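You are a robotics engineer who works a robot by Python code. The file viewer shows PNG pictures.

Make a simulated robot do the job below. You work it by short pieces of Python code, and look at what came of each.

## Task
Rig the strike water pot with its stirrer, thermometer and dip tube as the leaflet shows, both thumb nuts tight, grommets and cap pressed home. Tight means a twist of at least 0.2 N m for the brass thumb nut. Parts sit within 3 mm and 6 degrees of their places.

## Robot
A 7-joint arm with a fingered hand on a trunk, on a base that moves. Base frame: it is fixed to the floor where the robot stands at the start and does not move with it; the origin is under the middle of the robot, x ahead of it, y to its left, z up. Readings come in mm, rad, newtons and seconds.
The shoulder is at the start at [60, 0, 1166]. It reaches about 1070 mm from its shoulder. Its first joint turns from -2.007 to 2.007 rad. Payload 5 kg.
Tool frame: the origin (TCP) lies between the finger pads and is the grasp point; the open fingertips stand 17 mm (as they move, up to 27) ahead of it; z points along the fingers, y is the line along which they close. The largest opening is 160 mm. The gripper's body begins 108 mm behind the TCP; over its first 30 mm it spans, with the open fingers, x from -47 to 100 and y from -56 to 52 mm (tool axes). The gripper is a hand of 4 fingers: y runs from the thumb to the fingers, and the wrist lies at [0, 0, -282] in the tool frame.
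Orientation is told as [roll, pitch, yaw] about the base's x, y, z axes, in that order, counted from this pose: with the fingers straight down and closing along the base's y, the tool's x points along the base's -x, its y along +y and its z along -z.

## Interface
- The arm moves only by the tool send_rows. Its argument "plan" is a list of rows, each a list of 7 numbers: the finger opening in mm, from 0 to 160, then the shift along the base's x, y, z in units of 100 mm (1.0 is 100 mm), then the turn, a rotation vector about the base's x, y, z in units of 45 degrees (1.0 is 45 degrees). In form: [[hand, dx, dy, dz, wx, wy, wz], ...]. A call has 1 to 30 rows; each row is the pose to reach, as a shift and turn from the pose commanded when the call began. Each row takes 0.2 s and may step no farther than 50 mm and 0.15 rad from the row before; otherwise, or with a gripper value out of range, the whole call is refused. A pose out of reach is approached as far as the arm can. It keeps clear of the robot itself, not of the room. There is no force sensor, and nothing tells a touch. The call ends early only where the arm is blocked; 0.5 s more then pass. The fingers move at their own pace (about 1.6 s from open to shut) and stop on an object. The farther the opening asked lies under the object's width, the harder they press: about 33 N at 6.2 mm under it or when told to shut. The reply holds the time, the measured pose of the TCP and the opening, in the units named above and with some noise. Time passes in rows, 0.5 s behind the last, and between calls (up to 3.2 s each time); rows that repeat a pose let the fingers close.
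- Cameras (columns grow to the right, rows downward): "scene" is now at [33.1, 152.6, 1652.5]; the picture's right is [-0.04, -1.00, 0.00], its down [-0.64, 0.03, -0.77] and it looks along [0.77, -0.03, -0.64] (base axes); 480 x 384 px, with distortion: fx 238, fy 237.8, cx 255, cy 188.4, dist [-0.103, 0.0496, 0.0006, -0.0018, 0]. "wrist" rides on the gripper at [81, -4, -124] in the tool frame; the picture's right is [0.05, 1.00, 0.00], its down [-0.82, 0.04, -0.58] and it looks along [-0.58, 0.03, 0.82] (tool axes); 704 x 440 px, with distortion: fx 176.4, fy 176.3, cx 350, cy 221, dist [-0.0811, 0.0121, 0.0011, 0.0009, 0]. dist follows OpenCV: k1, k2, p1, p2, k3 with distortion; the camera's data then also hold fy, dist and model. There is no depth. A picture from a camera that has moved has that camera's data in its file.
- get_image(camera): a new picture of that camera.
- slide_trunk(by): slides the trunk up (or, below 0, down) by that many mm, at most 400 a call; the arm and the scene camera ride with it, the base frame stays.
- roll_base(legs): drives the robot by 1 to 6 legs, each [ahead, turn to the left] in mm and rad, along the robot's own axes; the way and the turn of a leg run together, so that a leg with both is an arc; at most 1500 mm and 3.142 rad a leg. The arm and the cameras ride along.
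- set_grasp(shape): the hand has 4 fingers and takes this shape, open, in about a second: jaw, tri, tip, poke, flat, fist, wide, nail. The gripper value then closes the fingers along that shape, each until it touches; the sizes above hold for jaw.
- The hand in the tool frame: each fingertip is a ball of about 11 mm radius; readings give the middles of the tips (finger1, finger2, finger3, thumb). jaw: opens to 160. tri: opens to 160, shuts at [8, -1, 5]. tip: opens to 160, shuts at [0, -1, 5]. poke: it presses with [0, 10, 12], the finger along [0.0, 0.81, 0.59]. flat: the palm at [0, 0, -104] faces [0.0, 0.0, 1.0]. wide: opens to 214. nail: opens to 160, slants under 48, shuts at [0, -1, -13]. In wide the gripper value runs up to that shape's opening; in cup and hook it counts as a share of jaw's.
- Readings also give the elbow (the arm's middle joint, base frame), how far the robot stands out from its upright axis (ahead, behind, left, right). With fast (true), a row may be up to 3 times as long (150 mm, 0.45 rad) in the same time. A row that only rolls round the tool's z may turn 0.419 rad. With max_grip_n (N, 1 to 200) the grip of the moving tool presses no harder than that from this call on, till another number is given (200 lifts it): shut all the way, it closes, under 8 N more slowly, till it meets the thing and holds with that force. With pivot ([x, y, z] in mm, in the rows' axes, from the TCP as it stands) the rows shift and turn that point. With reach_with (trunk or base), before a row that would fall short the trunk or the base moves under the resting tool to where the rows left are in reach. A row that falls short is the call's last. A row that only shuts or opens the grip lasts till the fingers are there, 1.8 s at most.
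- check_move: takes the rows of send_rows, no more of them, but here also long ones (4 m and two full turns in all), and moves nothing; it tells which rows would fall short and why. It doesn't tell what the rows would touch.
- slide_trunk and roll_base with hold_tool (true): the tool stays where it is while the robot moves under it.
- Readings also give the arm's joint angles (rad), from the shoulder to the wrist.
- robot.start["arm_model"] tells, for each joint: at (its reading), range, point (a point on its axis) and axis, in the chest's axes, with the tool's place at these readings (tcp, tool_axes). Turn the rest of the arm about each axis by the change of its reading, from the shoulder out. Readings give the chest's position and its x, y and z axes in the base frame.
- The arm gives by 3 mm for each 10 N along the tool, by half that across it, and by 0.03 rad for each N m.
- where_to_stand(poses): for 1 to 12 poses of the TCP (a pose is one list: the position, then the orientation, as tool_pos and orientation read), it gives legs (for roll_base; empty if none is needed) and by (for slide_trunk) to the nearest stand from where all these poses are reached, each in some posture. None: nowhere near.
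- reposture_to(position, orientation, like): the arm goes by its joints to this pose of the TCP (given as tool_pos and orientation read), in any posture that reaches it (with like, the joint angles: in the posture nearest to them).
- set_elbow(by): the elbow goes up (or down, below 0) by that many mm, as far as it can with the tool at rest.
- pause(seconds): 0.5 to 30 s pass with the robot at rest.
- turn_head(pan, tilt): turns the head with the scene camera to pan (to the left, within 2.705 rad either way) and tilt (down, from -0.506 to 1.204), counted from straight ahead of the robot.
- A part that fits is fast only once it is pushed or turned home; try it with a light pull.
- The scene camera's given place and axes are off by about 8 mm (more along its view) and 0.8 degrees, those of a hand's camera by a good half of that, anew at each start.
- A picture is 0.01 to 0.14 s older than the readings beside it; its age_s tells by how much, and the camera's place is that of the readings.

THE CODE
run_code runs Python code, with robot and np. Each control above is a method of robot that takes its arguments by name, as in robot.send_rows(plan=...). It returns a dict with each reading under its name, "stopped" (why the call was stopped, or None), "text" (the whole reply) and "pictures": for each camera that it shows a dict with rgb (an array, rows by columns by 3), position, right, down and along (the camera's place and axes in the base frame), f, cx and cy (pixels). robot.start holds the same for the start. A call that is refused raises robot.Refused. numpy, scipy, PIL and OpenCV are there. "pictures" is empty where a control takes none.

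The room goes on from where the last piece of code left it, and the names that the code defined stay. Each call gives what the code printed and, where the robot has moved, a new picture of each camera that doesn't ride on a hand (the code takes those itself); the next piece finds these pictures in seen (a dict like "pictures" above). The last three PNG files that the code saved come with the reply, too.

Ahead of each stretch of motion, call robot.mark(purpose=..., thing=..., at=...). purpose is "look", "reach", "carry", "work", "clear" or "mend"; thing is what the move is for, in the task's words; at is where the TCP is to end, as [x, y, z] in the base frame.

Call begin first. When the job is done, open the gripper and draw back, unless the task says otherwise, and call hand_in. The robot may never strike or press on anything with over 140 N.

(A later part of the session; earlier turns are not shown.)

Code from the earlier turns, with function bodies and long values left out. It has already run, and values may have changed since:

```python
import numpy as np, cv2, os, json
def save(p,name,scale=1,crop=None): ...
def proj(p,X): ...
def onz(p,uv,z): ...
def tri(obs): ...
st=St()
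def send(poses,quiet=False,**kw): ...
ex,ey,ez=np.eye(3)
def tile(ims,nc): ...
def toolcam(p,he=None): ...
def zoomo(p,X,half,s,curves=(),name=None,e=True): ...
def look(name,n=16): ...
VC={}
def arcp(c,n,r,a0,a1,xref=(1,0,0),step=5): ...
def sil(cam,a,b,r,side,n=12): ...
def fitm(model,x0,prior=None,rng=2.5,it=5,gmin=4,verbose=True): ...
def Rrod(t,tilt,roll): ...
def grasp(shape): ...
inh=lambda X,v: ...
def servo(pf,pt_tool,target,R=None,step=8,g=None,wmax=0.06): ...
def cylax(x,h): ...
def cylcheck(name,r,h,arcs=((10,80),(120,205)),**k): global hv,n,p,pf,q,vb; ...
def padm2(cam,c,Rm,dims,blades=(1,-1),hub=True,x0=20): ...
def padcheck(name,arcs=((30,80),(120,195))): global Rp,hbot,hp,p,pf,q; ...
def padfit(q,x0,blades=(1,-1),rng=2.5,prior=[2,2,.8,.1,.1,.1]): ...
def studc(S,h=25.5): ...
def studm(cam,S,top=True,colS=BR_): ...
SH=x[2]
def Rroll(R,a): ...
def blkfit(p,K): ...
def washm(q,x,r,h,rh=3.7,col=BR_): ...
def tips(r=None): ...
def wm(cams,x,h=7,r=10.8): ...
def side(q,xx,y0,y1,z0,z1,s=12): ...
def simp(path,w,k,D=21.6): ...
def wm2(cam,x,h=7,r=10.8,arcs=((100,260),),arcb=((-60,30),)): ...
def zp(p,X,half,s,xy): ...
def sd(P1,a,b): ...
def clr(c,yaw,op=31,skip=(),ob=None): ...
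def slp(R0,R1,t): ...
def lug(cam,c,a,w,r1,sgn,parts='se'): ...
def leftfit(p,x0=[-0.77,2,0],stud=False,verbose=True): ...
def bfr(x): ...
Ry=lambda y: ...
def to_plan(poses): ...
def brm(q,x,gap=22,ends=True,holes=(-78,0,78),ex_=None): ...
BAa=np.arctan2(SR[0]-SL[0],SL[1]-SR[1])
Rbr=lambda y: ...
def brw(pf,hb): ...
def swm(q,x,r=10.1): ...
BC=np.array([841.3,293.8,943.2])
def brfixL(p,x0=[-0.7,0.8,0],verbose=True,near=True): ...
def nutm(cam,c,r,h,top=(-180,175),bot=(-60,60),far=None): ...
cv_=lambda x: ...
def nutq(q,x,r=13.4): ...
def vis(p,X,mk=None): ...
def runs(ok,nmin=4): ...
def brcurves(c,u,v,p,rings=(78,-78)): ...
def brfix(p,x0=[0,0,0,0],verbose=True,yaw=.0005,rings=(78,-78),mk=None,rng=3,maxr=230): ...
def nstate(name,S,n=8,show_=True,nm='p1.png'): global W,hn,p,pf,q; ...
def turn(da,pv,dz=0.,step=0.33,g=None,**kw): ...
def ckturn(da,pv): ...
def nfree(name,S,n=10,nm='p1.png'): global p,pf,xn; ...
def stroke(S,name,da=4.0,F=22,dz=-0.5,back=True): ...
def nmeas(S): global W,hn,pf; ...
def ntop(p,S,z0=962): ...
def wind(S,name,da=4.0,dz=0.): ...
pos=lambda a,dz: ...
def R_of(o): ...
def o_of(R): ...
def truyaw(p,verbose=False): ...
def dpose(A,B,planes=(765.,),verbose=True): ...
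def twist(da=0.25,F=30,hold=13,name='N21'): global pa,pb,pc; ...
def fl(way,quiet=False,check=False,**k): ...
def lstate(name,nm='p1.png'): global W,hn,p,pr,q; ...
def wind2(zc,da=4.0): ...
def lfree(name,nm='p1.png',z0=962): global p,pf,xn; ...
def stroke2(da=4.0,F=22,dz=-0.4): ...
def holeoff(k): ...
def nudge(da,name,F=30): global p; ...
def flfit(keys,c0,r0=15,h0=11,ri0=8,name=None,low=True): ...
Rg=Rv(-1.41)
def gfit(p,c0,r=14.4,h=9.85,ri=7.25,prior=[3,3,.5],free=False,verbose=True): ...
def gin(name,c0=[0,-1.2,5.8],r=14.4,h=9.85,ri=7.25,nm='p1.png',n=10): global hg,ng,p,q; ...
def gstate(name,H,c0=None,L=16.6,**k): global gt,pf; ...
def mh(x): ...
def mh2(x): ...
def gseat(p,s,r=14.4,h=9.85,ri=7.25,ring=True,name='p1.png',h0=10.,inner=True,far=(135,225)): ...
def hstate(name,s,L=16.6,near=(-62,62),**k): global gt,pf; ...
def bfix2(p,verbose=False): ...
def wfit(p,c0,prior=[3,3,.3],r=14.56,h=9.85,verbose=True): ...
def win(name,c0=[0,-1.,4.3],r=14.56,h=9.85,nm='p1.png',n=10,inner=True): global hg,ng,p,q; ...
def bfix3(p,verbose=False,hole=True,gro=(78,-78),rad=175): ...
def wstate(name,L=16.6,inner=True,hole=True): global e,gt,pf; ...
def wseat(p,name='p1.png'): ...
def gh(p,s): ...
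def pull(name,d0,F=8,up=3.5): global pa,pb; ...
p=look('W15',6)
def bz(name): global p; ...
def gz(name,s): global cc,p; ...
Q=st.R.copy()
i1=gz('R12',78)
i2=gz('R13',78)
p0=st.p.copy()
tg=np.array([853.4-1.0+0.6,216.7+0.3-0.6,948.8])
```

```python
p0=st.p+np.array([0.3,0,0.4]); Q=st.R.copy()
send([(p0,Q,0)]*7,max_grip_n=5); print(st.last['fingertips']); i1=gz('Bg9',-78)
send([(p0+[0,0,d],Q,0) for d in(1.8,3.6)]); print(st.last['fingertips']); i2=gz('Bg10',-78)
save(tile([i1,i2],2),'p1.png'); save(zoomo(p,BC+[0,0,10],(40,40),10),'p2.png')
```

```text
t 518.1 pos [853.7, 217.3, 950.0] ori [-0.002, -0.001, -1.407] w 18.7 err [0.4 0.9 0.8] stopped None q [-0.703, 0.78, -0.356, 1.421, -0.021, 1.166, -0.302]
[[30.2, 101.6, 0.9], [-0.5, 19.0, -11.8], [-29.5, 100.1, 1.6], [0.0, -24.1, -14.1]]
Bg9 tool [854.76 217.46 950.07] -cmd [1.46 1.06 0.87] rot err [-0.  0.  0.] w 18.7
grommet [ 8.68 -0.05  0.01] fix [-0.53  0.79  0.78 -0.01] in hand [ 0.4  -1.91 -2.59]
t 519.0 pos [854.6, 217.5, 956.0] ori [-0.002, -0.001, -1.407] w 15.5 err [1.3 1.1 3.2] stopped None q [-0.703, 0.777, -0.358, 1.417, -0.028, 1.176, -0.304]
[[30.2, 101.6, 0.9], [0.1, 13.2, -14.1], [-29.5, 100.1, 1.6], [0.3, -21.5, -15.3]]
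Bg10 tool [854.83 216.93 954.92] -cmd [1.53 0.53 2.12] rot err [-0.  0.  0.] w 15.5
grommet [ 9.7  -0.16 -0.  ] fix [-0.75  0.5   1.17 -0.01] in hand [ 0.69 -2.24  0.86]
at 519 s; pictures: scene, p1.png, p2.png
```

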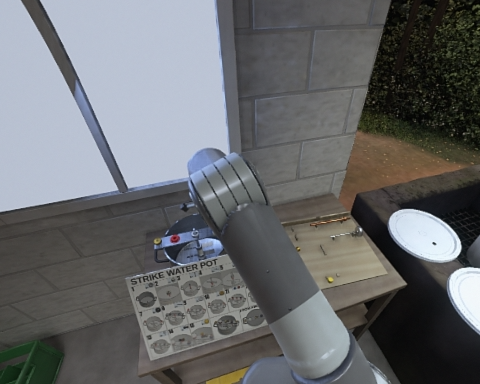

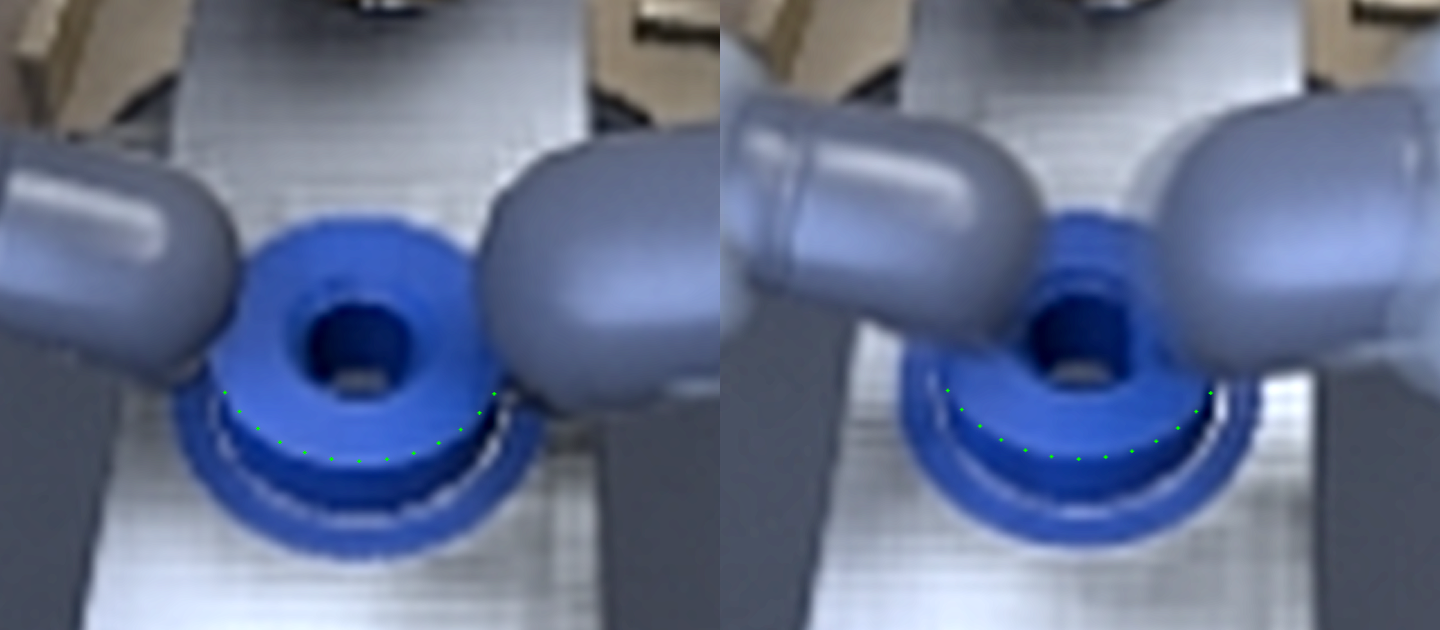

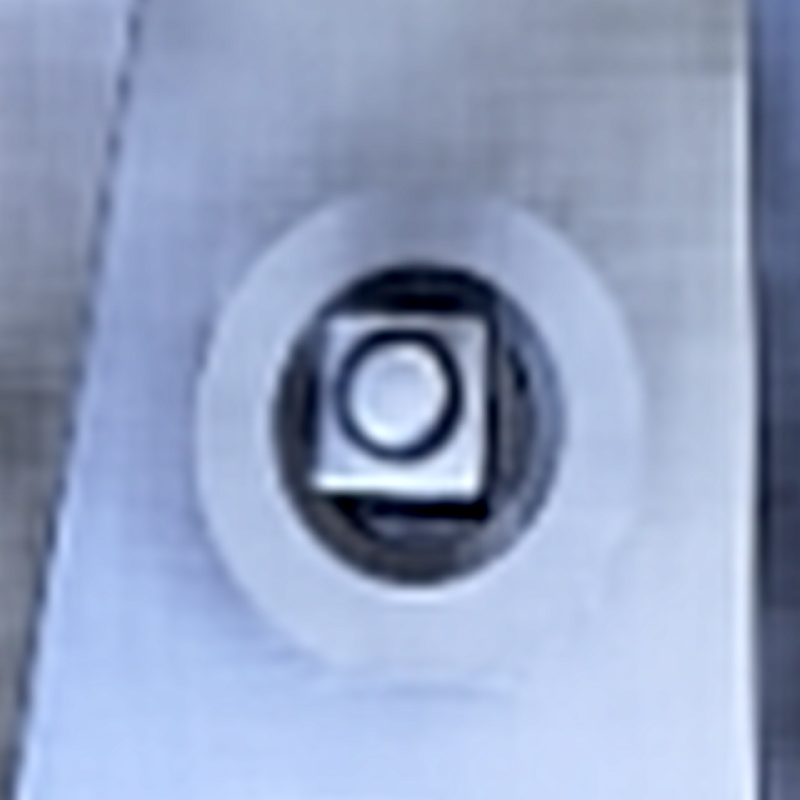

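```python
pts={'head':np.array([828,-125,777.]),'wtip':np.array([775,17,782.]),'dtip':np.array([952.8,-217,789]),'barb':np.array([967,-415,789.]),'dial':np.array([873,-432,793.])}
best={}
for nm,X in pts.items():
    o=[]
    for k,p_ in VC.items():
        try:
            d=X-p_['position']; dist=np.linalg.norm(d); u=proj(p_,X)
            if dist<330 and d@p_['along']>0.4*dist and vis(p_,X[None])[0]: o.append((round(dist),k,round(np.degrees(np.arcsin(-d[2]/dist))),round(np.degrees(np.arctan2(-d[1],-d[0])))))
        except Exception as e: pass
    best[nm]=sorted(o); print(nm,best[nm][:22])
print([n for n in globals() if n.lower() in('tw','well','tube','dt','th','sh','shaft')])
```

```text
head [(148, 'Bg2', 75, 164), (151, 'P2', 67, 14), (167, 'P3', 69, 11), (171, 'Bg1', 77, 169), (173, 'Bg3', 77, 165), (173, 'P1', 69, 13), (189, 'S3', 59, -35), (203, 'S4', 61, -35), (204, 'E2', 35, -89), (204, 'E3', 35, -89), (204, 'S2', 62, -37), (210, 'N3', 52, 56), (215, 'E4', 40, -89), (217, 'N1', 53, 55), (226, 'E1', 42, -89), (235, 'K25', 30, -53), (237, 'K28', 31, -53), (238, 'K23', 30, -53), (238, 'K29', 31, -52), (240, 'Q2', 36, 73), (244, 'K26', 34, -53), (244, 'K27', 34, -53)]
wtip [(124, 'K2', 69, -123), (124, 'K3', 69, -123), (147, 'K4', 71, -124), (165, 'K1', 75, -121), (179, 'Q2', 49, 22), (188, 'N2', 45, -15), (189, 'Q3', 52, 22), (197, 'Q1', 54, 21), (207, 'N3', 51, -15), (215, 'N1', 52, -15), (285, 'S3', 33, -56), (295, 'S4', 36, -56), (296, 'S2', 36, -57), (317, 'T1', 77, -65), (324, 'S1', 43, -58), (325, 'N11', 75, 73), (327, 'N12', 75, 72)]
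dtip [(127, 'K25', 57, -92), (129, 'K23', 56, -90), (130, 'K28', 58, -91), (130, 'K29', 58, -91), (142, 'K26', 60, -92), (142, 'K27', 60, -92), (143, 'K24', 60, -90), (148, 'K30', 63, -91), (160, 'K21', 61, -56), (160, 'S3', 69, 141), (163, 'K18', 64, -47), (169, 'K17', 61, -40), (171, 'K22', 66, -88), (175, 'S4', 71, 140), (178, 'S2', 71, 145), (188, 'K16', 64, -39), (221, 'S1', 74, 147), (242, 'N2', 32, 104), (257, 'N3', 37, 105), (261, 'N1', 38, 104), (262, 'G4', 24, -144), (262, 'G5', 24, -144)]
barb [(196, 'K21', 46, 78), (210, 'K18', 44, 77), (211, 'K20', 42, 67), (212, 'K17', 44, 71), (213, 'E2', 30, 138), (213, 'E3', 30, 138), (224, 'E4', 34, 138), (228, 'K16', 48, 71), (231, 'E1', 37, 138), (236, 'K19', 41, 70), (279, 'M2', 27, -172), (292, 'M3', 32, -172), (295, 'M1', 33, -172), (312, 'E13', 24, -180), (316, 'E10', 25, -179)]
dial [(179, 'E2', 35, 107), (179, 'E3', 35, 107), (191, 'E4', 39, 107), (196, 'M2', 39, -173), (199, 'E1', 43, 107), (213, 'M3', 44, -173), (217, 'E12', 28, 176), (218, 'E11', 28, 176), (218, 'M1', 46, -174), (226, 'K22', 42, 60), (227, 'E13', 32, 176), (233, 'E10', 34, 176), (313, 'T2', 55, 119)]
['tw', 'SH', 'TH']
at 519 s; pictures: none, as the robot has not moved
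```

```python
ims=[zoomo(VC[k],pts['head'],(32,26),6) for k in('Bg2','P2','S3','E2')]+[zoomo(VC[k],pts['head'],(32,26),6) for k in('N3','K25')]+[zoomo(VC[k],pts['wtip'],(32,26),6) for k in('K2','Q2')]
ims+=[zoomo(VC[k],pts['barb'],(32,26),6) for k in('K21','E2','M2')]+[zoomo(VC['K25'],pts['dtip'],(32,26),6)]+[zoomo(VC[k],pts['dial'],(32,26),6) for k in('E2','M2','E12','K22')]
save(tile(ims,4),'p1.png')
```

```text
at 519 s; pictures: p1.png
```

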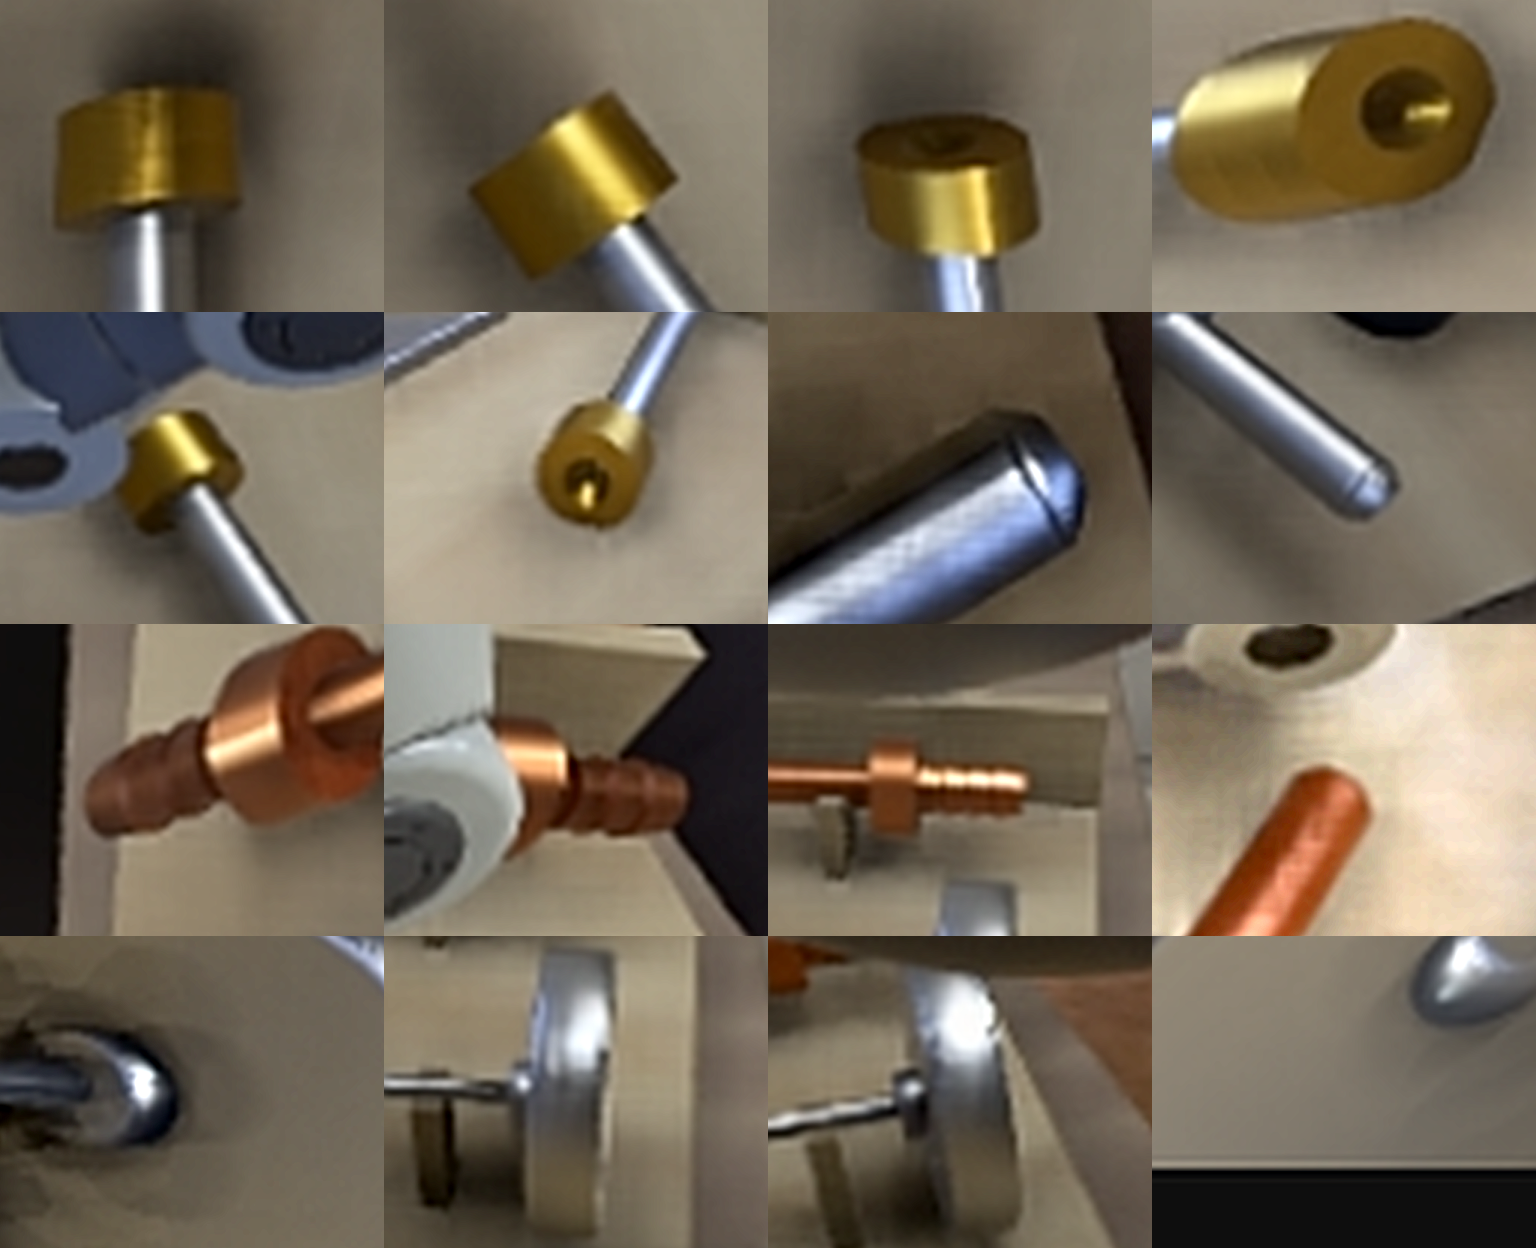

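```python
def unit(v): v=np.array(v,float); return v/np.linalg.norm(v)
def rodcurves(p,A,d,parts):
    """parts: list of (s0,s1,r,ends) along d from A; returns visible silhouettes and end arcs"""
    o=[]
    for s0,s1,r,ends in parts:
        L=s1-s0; n=max(5,int(L/3)); m0=min(2,L*.15)
        for sg in(1,-1): o.append((sil(p,A+d*(s0+m0),A+d*(s1-m0),r,sg,n),A+d*(s0+s1)/2))
        for s,tag in((s0,'a'),(s1,'b')):
            if tag in ends:
                c=A+d*s; xr=p['position']-c; o.append((arcp(c,d,r,-70,70,xr,10),A+d*(s0+s1)/2))
    return o
def rodfit(keys,model,x0,prior,shift=.7,rng=3.5,mk=None,maxd=260,verbose=True,cams=None):
    cams=[VC[k] for k in keys] if cams is None else cams; nx=len(x0)
    def cur(x,i):
        A,d,parts=model(x[:nx]); return rodcurves(cams[i],A+x[nx+3*i:nx+3*i+3],d,parts)
    X0=np.r_[x0,np.zeros(3*len(cams))]
    sel=[[runs(vis(cams[i],X,mk)&(np.linalg.norm(X-cams[i]['position'],axis=1)<maxd)) for X,_ in cur(X0,i)] for i in range(len(cams))]
    m=lambda x:[(cams[i],X[s],None,c) for i in range(len(cams)) for (X,c),ss in zip(cur(x,i),sel[i]) for s in ss]
    x=fitm(m,X0,list(prior)+[shift]*(3*len(cams)),rng=rng,it=8,verbose=False)
    if verbose: print(np.round(x[:nx],2).tolist(),'\n sd',np.round(fitm.sd[:nx],2).tolist(),'\n',np.round(x[nx:].reshape(-1,3),1).tolist())
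    rodfit.cur=[[X for cam,X,_,_ in m(x) if cam is c_] for c_ in cams]
    return x[:nx]
hc=tri([(VC[k],proj(VC[k],pts['head'])+np.array(o)/6.) for k,o in(('Bg2',(192-148,156-160)),)]*1) if False else None
def mw(x):
    A=x[:3]; T=x[3:6]; d=unit(T-A); L=np.linalg.norm(T-A)
    return A,d,[(0,x[6],x[7],'ab'),(x[6]+12,L-3,x[8],'b')]
xw=rodfit(['P2','S3','K25','Bg2','K2','Q2','E2','N1'],mw,[830.5,-131,777.5,775,17,782,12,10.5,4.6],[4,4,2,4,4,2,2,2,1],rng=5)
xw=rodfit(['P2','S3','K25','Bg2','K2','Q2','E2','N1'],mw,xw,[4,4,2,4,4,2,2,2,1],rng=3)
ks=['P2','S3','K25','Bg2','K2','Q2','E2','N1']
save(tile([zoomo(VC[k],xw[3:6] if k in('K2','Q2') else xw[:3],(38,32),5,curves=rodfit.cur[i]) for i,k in enumerate(ks)],4),'p1.png')
print(np.linalg.norm(xw[:3]-xw[3:6]))
```

```text
Traceback (most recent call last):
  File "code35", line 22, in fitm
    s=least_squares(F,x,x_scale=np.minimum(prior,1)); x=s.x
  File "code35", line 21, in F
    e=f(y); return np.r_[e*np.sqrt(2/(np.sqrt(1+e*e)+1)),(y-x0)/prior]
  File "code35", line 19, in <lambda>
    f=lambda y:np.concatenate([(((proj(cam,X)-E)*N).sum(1)[m])/0.25 for (cam,X,_,_),(E,N,m) in zip(model(y),D)])
                                                                                                   ~~~~~^^^
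  File "code265", line 18, in <lambda>
    m=lambda x:[(cams[i],X[s],None,c) for i in range(len(cams)) for (X,c),ss in zip(cur(x,i),sel[i]) for s in ss]
                         ~^^^
IndexError: index 42 is out of bounds for axis 0 with size 42
at 519 s; pictures: none, as the robot has not moved
```

```python
def rodcurves(p,A,d,parts):
    o=[]
    for s0,s1,r,ends,n in parts:
        L=s1-s0; m0=min(2,L*.15)
        for sg in(1,-1): o.append((sil(p,A+d*(s0+m0),A+d*(s1-m0),r,sg,n),A+d*(s0+s1)/2))
        for s,tag in((s0,'a'),(s1,'b')):
            if tag in ends:
                c=A+d*s; xr=p['position']-c; o.append((arcp(c,d,r,-70,70,xr,10),A+d*(s0+s1)/2))
    return o
def mw(x):
    A=x[:3]; T=x[3:6]; d=unit(T-A); L=np.linalg.norm(T-A)
    return A,d,[(0,x[6],x[7],'ab',6),(x[6]+12,L-3,x[8],'b',36)]
ks=['P2','S3','K25','Bg2','K2','Q2','E2','N1']
xw=rodfit(ks,mw,[830.5,-131,777.5,775,17,782,12,10.5,4.6],[4,4,2,4,4,2,2,2,1],rng=5)
xw=rodfit(ks,mw,xw,[4,4,2,4,4,2,2,2,1],rng=3)
save(tile([zoomo(VC[k],xw[3:6] if k in('K2','Q2') else xw[:3],(38,32),5,curves=rodfit.cur[i]) for i,k in enumerate(ks)],4),'p1.png')
print(np.linalg.norm(xw[:3]-xw[3:6]))
```

```text
[830.82, -127.73, 776.39, 776.65, 19.16, 784.06, 12.09, 10.89, 2.07] 
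 sd [0.26, 0.3, 0.39, 0.31, 0.36, 0.41, 0.05, 0.04, 0.02] 
 [[0.8, 0.1, 0.1], [0.7, 1.1, 0.8], [1.3, 1.1, -0.1], [-0.0, -2.3, -0.0], [-3.0, 0.6, -1.6], [0.0, 0.4, 2.2], [3.3, -0.0, 0.5], [-3.0, -0.8, -1.9]]
[830.82, -127.1, 776.84, 777.34, 18.51, 784.78, 12.06, 10.84, 2.05] 
 sd [0.26, 0.3, 0.39, 0.31, 0.36, 0.41, 0.06, 0.04, 0.02] 
 [[1.0, -0.5, 0.2], [0.8, 0.4, 0.7], [1.2, 0.6, -0.5], [-0.7, -1.5, -0.1], [0.3, 0.7, -0.9], [0.1, 0.2, 2.0], [0.0, 0.2, 0.0], [-2.8, -0.1, -1.3]]
155.31728657347142
at 519 s; pictures: p1.png
```

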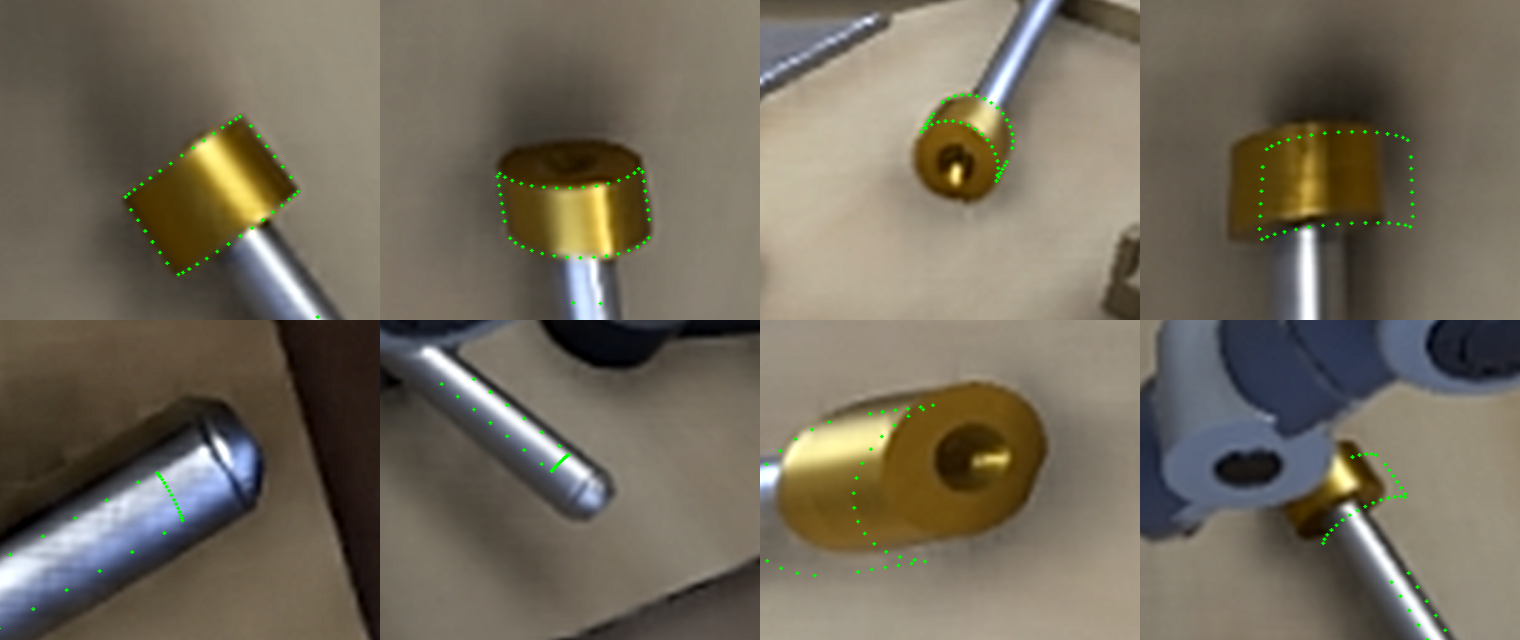

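```python
for i,e in enumerate(st.log[28:47],28):
    r=e[3]; print(i,r['clock'],np.round(e[0],1),'z',np.round(e[1][:,2],2),'x',np.round(e[1][:,0],2),e[2],r['tool_pos'],r['width'],r['shape'],np.round(r['fingertips'][2]))
print(SH if np.size(SH)<20 else np.shape(SH))
ims=[zoomo(toolcam(VC[k]),np.array([20,0,50.]),(110,110),2) for k in('S2','S3','S4','S5','S6','S7')]
save(tile(ims,3),'p1.png')
```

```text
28 55.9 [839.9 294.4 792.5] z [ 0.  0. -1.] x [-0.  1.  0.] 50 [839.9, 295.1, 792.1] 50.8 jaw [-30.  36.   6.]
29 56.8 [839.9 294.4 842.5] z [ 0.  0. -1.] x [-0.  1.  0.] 50 [840.8, 295.3, 843.3] 50.6 jaw [-30.  36.   6.]
30 58.1 [ 841.  294. 1000.] z [ 0.  0. -1.] x [-0.  1.  0.] 50 [839.5, 296.4, 998.5] 50.6 jaw [-30.  36.   6.]
31 61.0 [ 941.3 -151.   859. ] z [ 0.13  0.72 -0.69] x [-0.21  0.7   0.69] 160 [941.4, -148.9, 857.2] 159.9 jaw [-30.  90.   6.]
32 64.0 [ 945.1 -148.   811.1] z [ 0.13  0.72 -0.69] x [-0.21  0.7   0.69] 18 [944.2, -148.1, 812.8] 39.3 tip [-30. 124. -14.]
33 66.1 [ 949.  -147.7  793.7] z [ 0.13  0.72 -0.69] x [-0.21  0.7   0.69] 18 [949.2, -147.2, 794.5] 19.8 tip [-30. 124. -14.]
34 67.6 [ 949.  -147.7  793.7] z [ 0.13  0.72 -0.69] x [-0.21  0.7   0.69] 0 [947.3, -146.6, 793.6] 8.2 tip [-30. 109.  -2.]
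35 68.2 [ 949.  -147.7  793.7] z [ 0.13  0.72 -0.69] x [-0.21  0.7   0.69] 0 [947.3, -146.7, 793.7] 8.2 tip [-30. 108.  -2.]
36 69.2 [ 949.  -147.7  808.7] z [ 0.13  0.72 -0.69] x [-0.21  0.7   0.69] 0 [949.5, -146.6, 809.7] 8.2 tip [-30. 108.  -2.]
37 72.5 [940.6  31.8 978.3] z [ 0.02 -0.34 -0.94] x [-0.05  0.94 -0.34] 0 [942.2, 33.1, 979.2] 8.2 tip [-30. 108.  -2.]
38 76.4 [ 841.6  297.1 1010.2] z [ 0.14 -0.42 -0.9 ] x [-0.15  0.89 -0.44] 0 [841.8, 298.7, 1008.5] 8.2 tip [-30. 108.  -2.]
39 77.4 [843.3 294.2 988.6] z [ 0.14 -0.42 -0.9 ] x [-0.15  0.89 -0.44] 0 [844.4, 296.6, 989.1] 8.2 tip [-30. 108.  -2.]
40 78.8 [841.3 295.4 961.6] z [ 0.14 -0.42 -0.9 ] x [-0.15  0.89 -0.44] 0 [843.7, 296.9, 964.0] 8.5 tip [-30. 108.  -2.]
41 79.2 [840.3 295.4 963.1] z [ 0.14 -0.42 -0.9 ] x [-0.15  0.89 -0.44] 0 [841.0, 298.4, 965.1] 8.5 tip [-30. 108.  -2.]
42 80.7 [840.3 295.4 963.1] z [ 0.14 -0.42 -0.9 ] x [-0.15  0.89 -0.44] 44 [841.2, 298.0, 964.0] 43.6 tip [-30. 123. -13.]
43 82.0 [ 850.  280. 1025.] z [ 0.03 -0.2  -0.98] x [-0.16  0.97 -0.2 ] 60 [849.5, 283.0, 1026.1] 59.8 tip [-30. 123. -14.]
44 86.2 [ 875.7 -195.9  811.5] z [ 0.  0. -1.] x [0.2  0.98 0.  ] 42 [875.9, -195.1, 809.5] 42.4 jaw [-30.  31.   6.]
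45 87.2 [ 875.6 -195.3  783.5] z [ 0.  0. -1.] x [0.2  0.98 0.  ] 38 [875.4, -192.9, 787.2] 38.3 jaw [-30.  29.   7.]
46 88.1 [ 875.6 -195.3  783.5] z [ 0.  0. -1.] x [0.2  0.98 0.  ] 18 [874.9, -192.6, 786.9] 23.7 jaw [-30.  22.   5.]
27.63727308232771
at 519 s; pictures: p1.png
```

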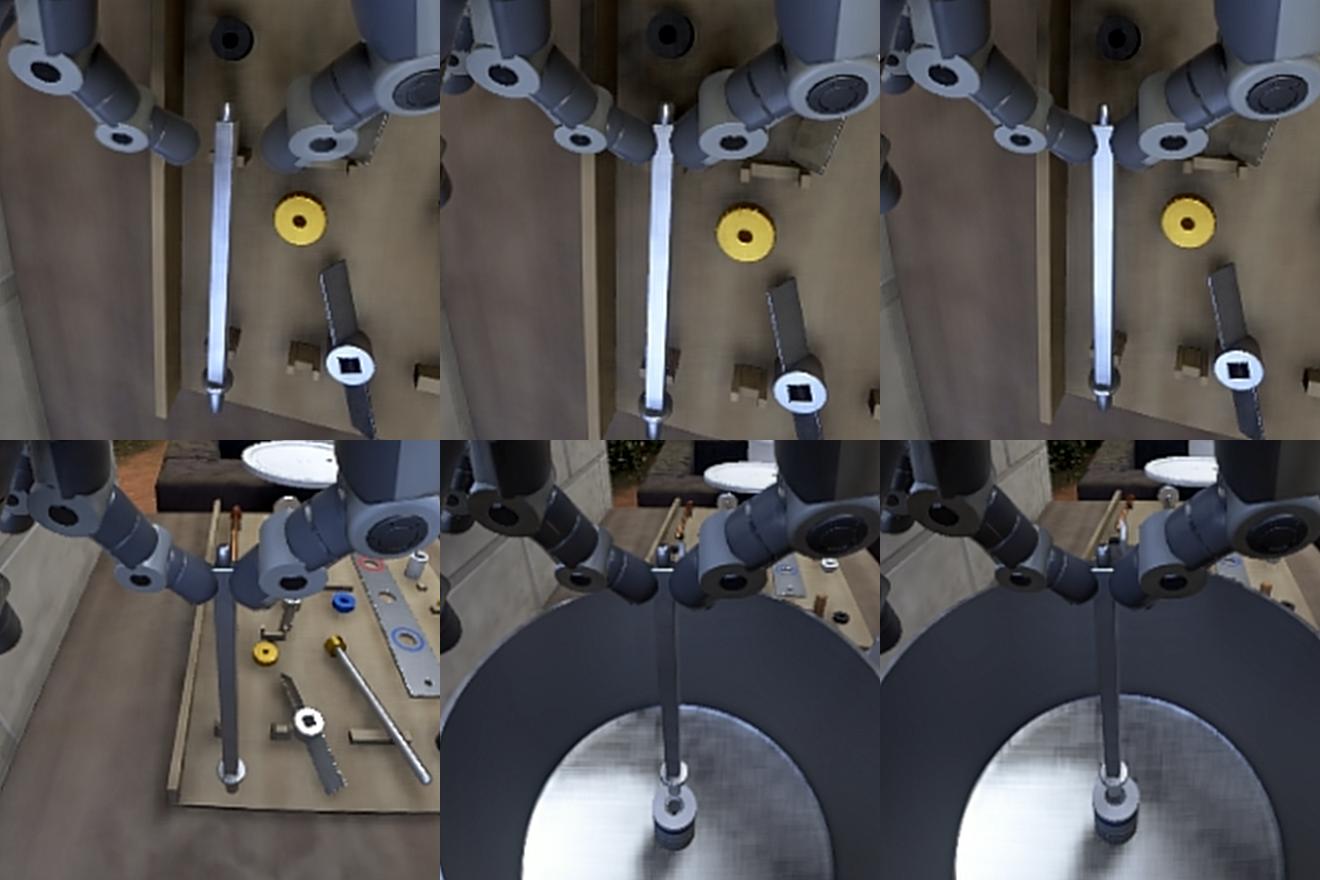

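```python
robot.mark(purpose='reach',thing='thermowell',at=[829,-121,785])
fl([(st.p+[0,-4,40],Rg,42)],vmax=30,quiet=True); grasp('tip')
tw_=unit([-0.345,0.937,0]); Rw=Rrod(tw_,0.45,0.03); PW=np.array([0,-1.2,5.])
HWc=np.array([831.,-119,777.4]); hov=HWc+[-1,-1,30]-Rw@PW
fl([([856,130,1002],slp(Rg,Rw,.25),38),([845,-30,925],slp(Rg,Rw,.75),38),(hov+[2,5,30],Rw,38),(hov,Rw,38)],vmax=48,check=True)
p=look('Tw1',14); zoomo(p,np.array([812,-70,779.]),(110,130),3.5,name='p1.png')
```

```text
521.2 tip 159.1 [[30.3, 124.7, -15.5], [-0.2, 89.4, 5.7], [-29.6, 125.2, -15.7], [0.4, -88.3, 5.2]]
t 523.9 pos [832.6, -121.3, 813.8] ori [0.034, 0.448, -1.2] w 38.4 err [0.85 0.37 1.86] stopped None q [0.155, 1.045, -0.154, 1.358, 0.192, 1.299, -1.419]
Tw1 tool [ 833.3  -121.54  813.99] -cmd [1.55 0.13 2.06] rot err [-0. -0.  0.] w 38.4
at 524 s; pictures: scene, p1.png
```

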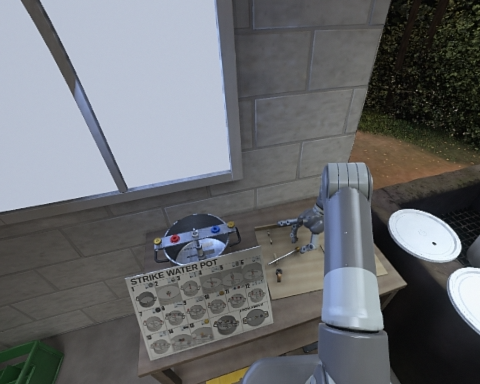

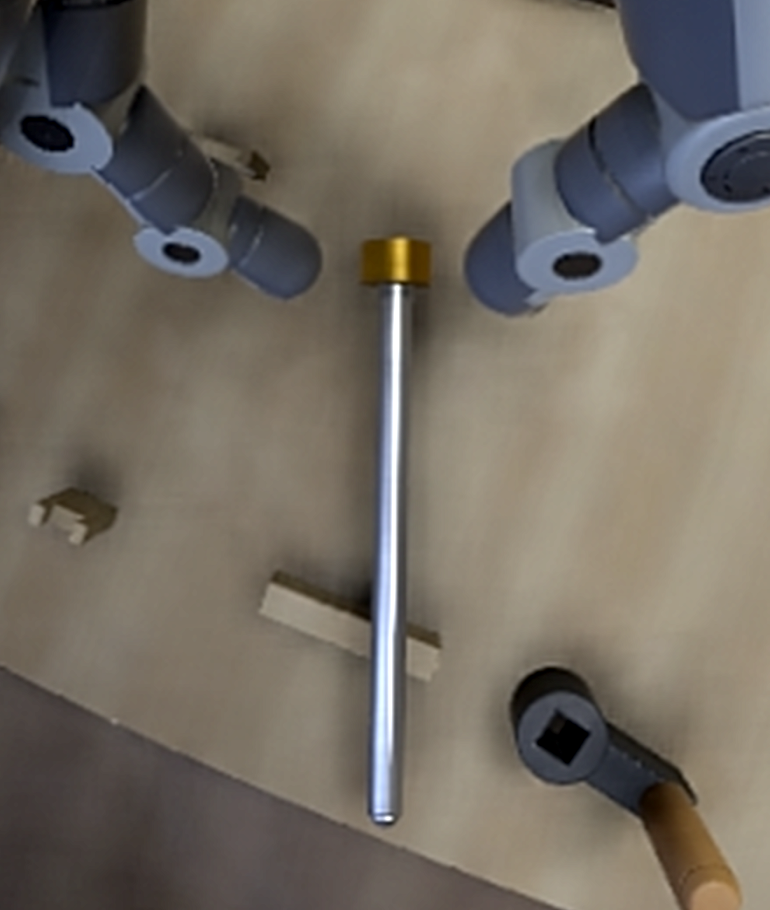

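```python
print(st.p,st.g,st.last['clock'])
p=VC['Tw1']
def disp2px(p,X,half,s,uv):
    u=proj(p,X); return u-(np.array(uv,float)-np.array(half)*s+.5)/s
c_=np.array([812,-70,779.])
A0=onz(p,disp2px(p,c_,(110,130),3.5,(396,240)),779.); T0=onz(p,disp2px(p,c_,(110,130),3.5,(384,826)),784.5); print(A0,T0,np.linalg.norm(A0-T0))
def mw1(x):
    A=x[:3]; T=x[3:6]; d=unit(T-A); L=np.linalg.norm(T-A)
    return [(p,X,None,c) for X,c in rodcurves(p,A,d,[(0,12.05,10.85,'ab',6)])]+[(p,sil(p,A+d*(L-60),A+d*(L-4),x[6],sg,20),None,A+d*(L-30)) for sg in(1,-1)]+[(p,arcp(A+d*(L-1.5),d,3.,-50,50,p['position']-T,20),None,A)]
x=fitm(mw1,list(A0[:2])+[777.1]+list(T0)+[4.7],[3,3,.3,3,3,.7,.3],rng=3,it=7)
WA,WT=x[:3],x[3:6]; wd=unit(WT-WA); print('L',np.linalg.norm(WT-WA),wd,'head mid in hand',inh(WA+wd*6,p),wd@p['tR'])
save(tile([zoomo(p,WA,(30,26),10,curves=fitm.X),zoomo(p,WT,(30,26),10,curves=fitm.X)],2),'p1.png')
```

```text
[ 831.75 -121.67  811.94] 38 523.9
[ 834.02 -130.14  779.  ] [771.69  22.99 784.5 ] 165.41426769714772
x [833.574, -128.931, 777.049, 773.161, 21.867, 784.053, 2.339] sd [0.1, 0.08, 0.29, 0.17, 0.48, 0.68, 0.04]
  res ['0.37/0.14(6/6)', '0.23/0.03(6/6)', '-0.10/0.11(15/15)', '-0.16/0.16(11/15)', '0.04/0.09(20/20)', '0.11/0.27(20/20)', '0.06/0.24(5/6)']
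L 162.60026243831214 [-0.37  0.93  0.04] head mid in hand [-16.77  -3.64  32.53] [ 0.92 -0.02  0.39]
at 524 s; pictures: p1.png
```

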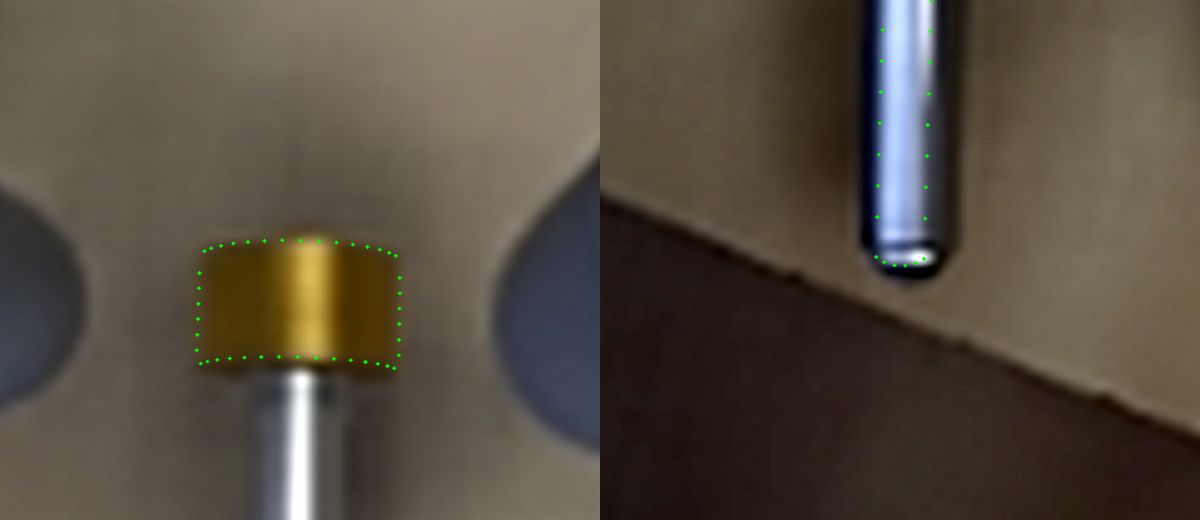

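```python
tw_=unit([wd[0],wd[1],0]); Rw=Rrod(tw_,0.45,0.03); HWc=WA+wd*6
servo(p,PW,[HWc[0],HWc[1],780.0],R=Rw,step=9)
p=look('Tw2',12)
def headfit(p,A0,d,prior=[3,3,.3]):
    return fitm(lambda x:[(p,X,None,c) for X,c in rodcurves(p,x[:3],d,[(0,12.05,10.85,'ab',6)])],A0,prior,rng=3,it=7)
x=headfit(p,WA,wd); print('head mid - pinch',x+wd*6-(p['tp']+p['tR']@PW)); zoomo(p,x+wd*6,(45,35),10,curves=fitm.X,name='p1.png')
```

```text
t 525.2 pos [831.0, -124.1, 788.5] ori [0.017, 0.456, -1.186] w 37.7 err [-0.59  1.02  6.02] stopped None q [0.162, 1.105, -0.148, 1.309, 0.176, 1.302, -1.428]
Tw2 tool [ 832.46 -124.72  788.45] -cmd [0.87 0.4  5.98] rot err [-0.    0.01 -0.  ] w 37.7
x [834.087, -128.827, 777.053] sd [0.08, 0.06, 0.28]
  res ['0.15/0.18(6/6)', '0.20/0.20(6/6)', '-0.10/0.24(15/15)', '-0.16/0.27(14/15)']
head mid - pinch [ 1.25 -0.16 -6.63]
at 525 s; pictures: scene, p1.png
```

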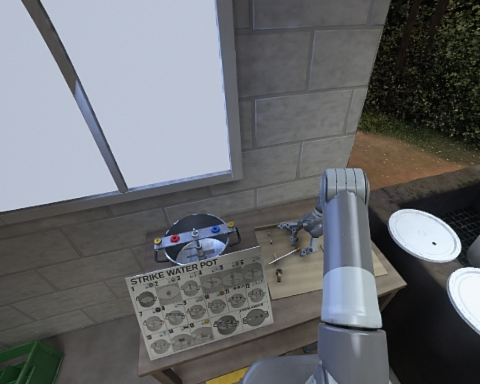

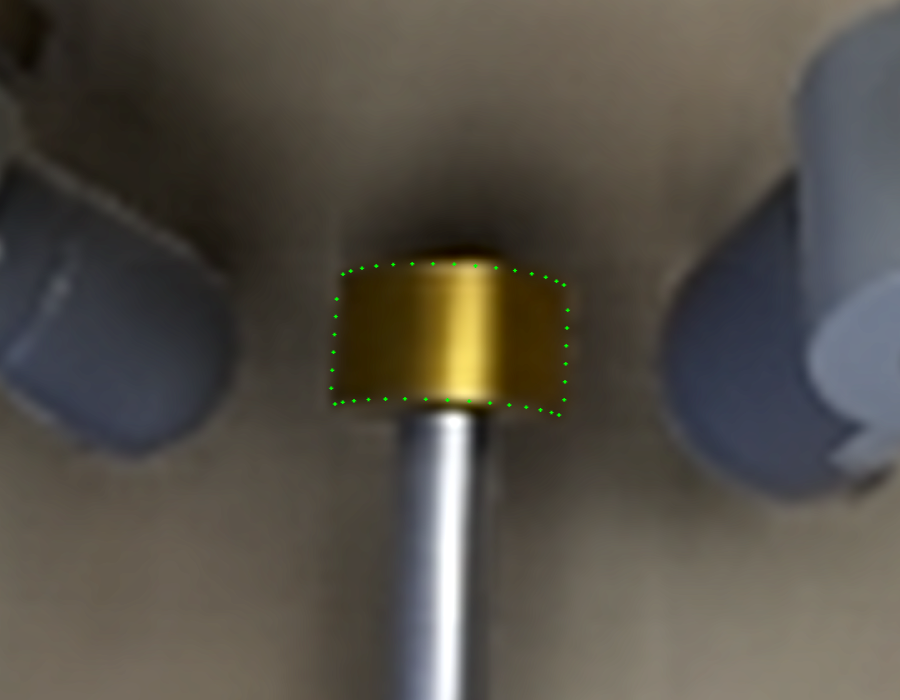

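```python
HWc=x+wd*6
c=st.p+st.R@PW; Q0=st.R.copy(); Rw=Rrod(tw_,0.03,0.0); c1=np.array([c[0]+0.9,c[1]+0.2,778.7])
rows=[]
for t,dz in((.15,3.5),(.42,3),(.7,1.8),(.92,.8),(1,0)):
    Q=slp(Q0,Rw,t); rows.append((c+(c1-c)*t+[0,0,dz]-Q@PW,Q,36))
send(rows)
p=look('Tw3',12); x=headfit(p,x,wd); print('head mid - pinch',x+wd*6-(p['tp']+p['tR']@PW), st.last['fingertips']); zoomo(p,x+wd*6,(45,35),10,curves=fitm.X,name='p1.png')
```

```text
t 526.5 pos [832.0, -122.4, 787.1] ori [0.001, 0.026, -1.189] w 34.6 err [0.15 0.58 3.4 ] stopped None q [-0.127, 0.949, -0.309, 1.614, 0.248, 0.775, -1.105]
Tw3 tool [ 832.86 -123.09  787.52] -cmd [ 1.01 -0.11  3.83] rot err [-0. -0.  0.] w 34.6
x [833.817, -129.326, 777.326] sd [0.1, 0.18, 0.28]
  res ['-0.20/0.16(6/6)', '0.02/0.13(6/6)', '-0.08/0.12(15/15)', '0.09/0.34(14/15)']
head mid - pinch [-0.11 -0.35 -4.94] [[30.3, 125.4, -15.3], [0.3, 27.4, 6.0], [-29.9, 125.9, -15.3], [0.1, -30.2, 4.1]]
at 527 s; pictures: scene, p1.png
```

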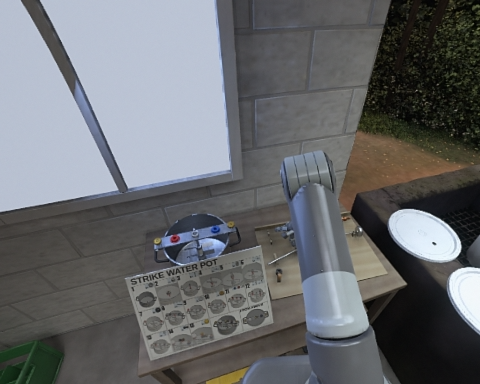

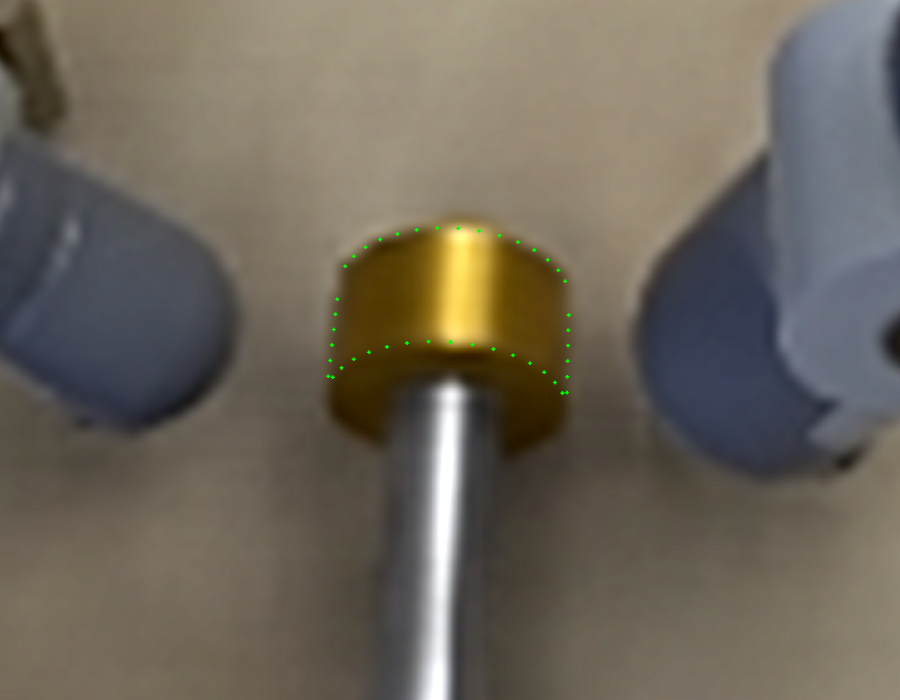

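```python
robot.mark(purpose='carry',thing='thermowell, raise it by its head',at=[829,-116,812])
p0=st.p+[0,0,0.8]; Q=st.R.copy()
send([(p0,Q,0)]*5+[(p0+tw_*a+[0,0,d],Q,0) for a,d in((0,3),(0.2,8),(0.8,16),(2,26))],max_grip_n=8)
p=look('Tw4',10); print(st.last['fingertips']); q=toolcam(p)
save(tile([zoomo(q,np.array([0,-1,10.]),(45,45),8),zoomo(p,np.array([812,-70,785.]),(120,120),3)],2),'p1.png')
```

```text
t 529.6 pos [831.9, -120.9, 812.9] ori [0.004, 0.027, -1.188] w 16.4 err [0.79 0.23 2.4 ] stopped None q [-0.154, 0.899, -0.339, 1.635, 0.241, 0.817, -1.117]
Tw4 tool [ 832.62 -120.95  812.14] -cmd [1.51 0.18 1.64] rot err [-0. -0.  0.] w 16.4
[[29.9, 95.7, 4.5], [0.2, 18.6, 5.8], [-30.0, 95.0, 5.4], [0.2, -20.3, 4.0]]
at 530 s; pictures: scene, p1.png
```

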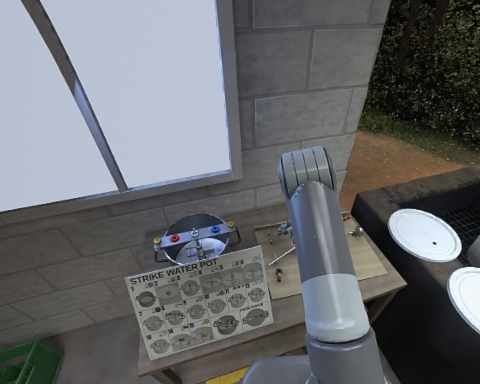

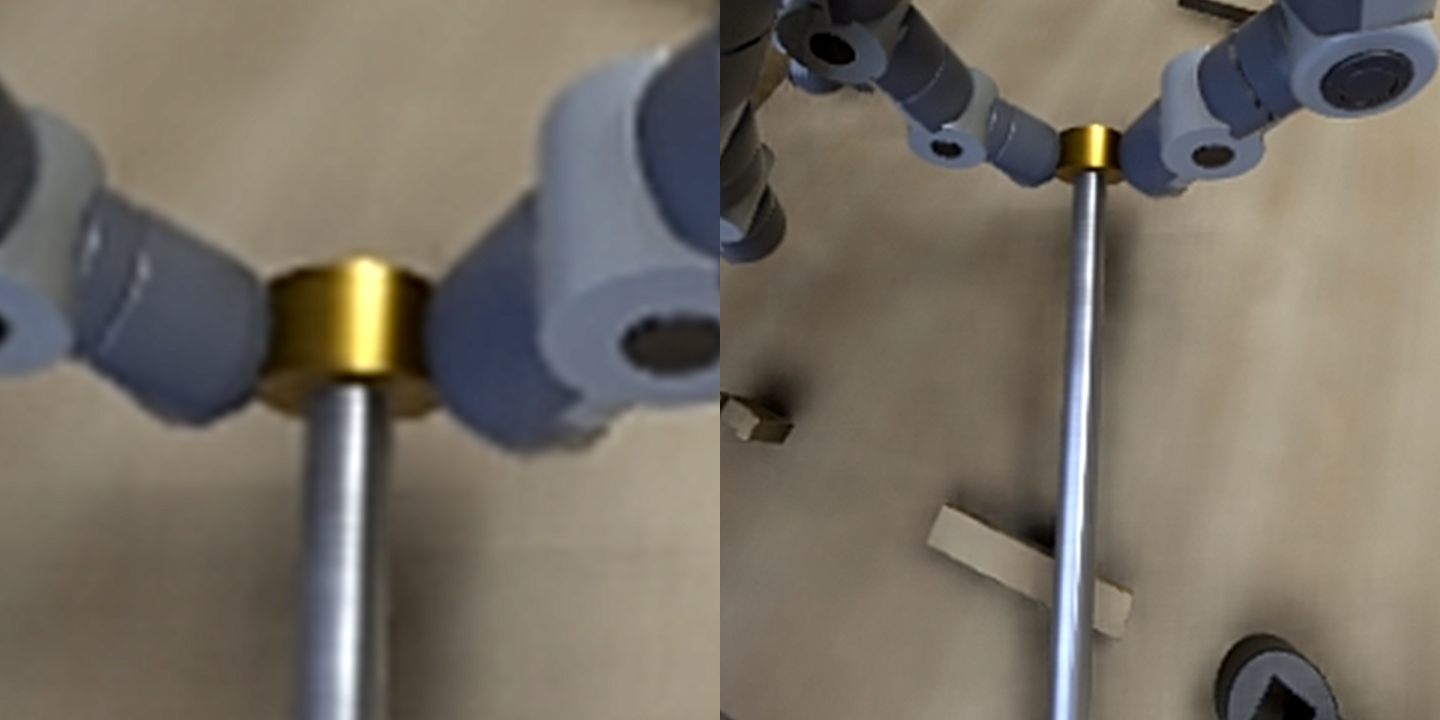

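```python
def dvec(a,b): return np.array([np.sin(a)*np.cos(b),np.sin(b),np.cos(a)*np.cos(b)])
def welfit(q,x0,tip=None,L=163.5,prior=[2,2,2,.2,.03]):
    def m(x):
        d=dvec(x[3],x[4]); A=x[:3]-6*d; xr=q['position']-A
        o=[(q,arcp(A,d,10.85,-60,60,xr,8),None,x[:3]),(q,arcp(A+12.05*d,d,10.85,-60,60,xr,8),None,x[:3])]
        face=(xr@d)
        if face>25: o+=[(q,arcp(A+12.05*d,d,10.85,a0,a0+30,xr,6),None,A+12.05*d) for a0 in(112,218)]
        elif face<-25: o+=[(q,arcp(A,d,10.85,135,225,xr,8),None,A)]
        if tip is not None: o+=[(q,arcp(A+d*(L-1.2),d,3.2,-55,55,xr,18),None,A)]+[(q,sil(q,A+d*(L-25),A+d*(L-4),4.7,sg,8),None,A+d*(L-15)) for sg in(1,-1)]
        return o
    return fitm(m,x0,prior,rng=2.5,it=7)
# if the tail still lies on the bar
Hw=p['tp']+p['tR']@np.array([0,-1,9.5]); Bar=WA+wd*122; dd=unit(Bar-Hw)@p['tR']; print(np.arctan2(dd[0],dd[2]))
xw=welfit(q,[0,-1,9.5,np.arctan2(dd[0],dd[2]),0.0])
d=dvec(*xw[3:]); Tt=xw[:3]+d*157.5; print('tip world',p['tp']+p['tR']@Tt,proj(q,Tt))
save(tile([zoomo(q,xw[:3],(30,30),10,curves=fitm.X),zoomo(q,Tt,(30,30),10,curves=[Tt])],2),'p1.png')
```

```text
1.366773916382419
x [-1.166, 0.032, 9.262, 1.347, -0.015] sd [0.41, 0.13, 0.69, 0.01, 0.01]
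  res ['0.03/0.23(16/16)', '0.08/0.32(16/16)', '-0.00/0.10(6/6)', '0.01/0.09(6/6)']
tip world [773.08  20.58 772.03] [362.15  -9.27]
at 530 s; pictures: p1.png
```

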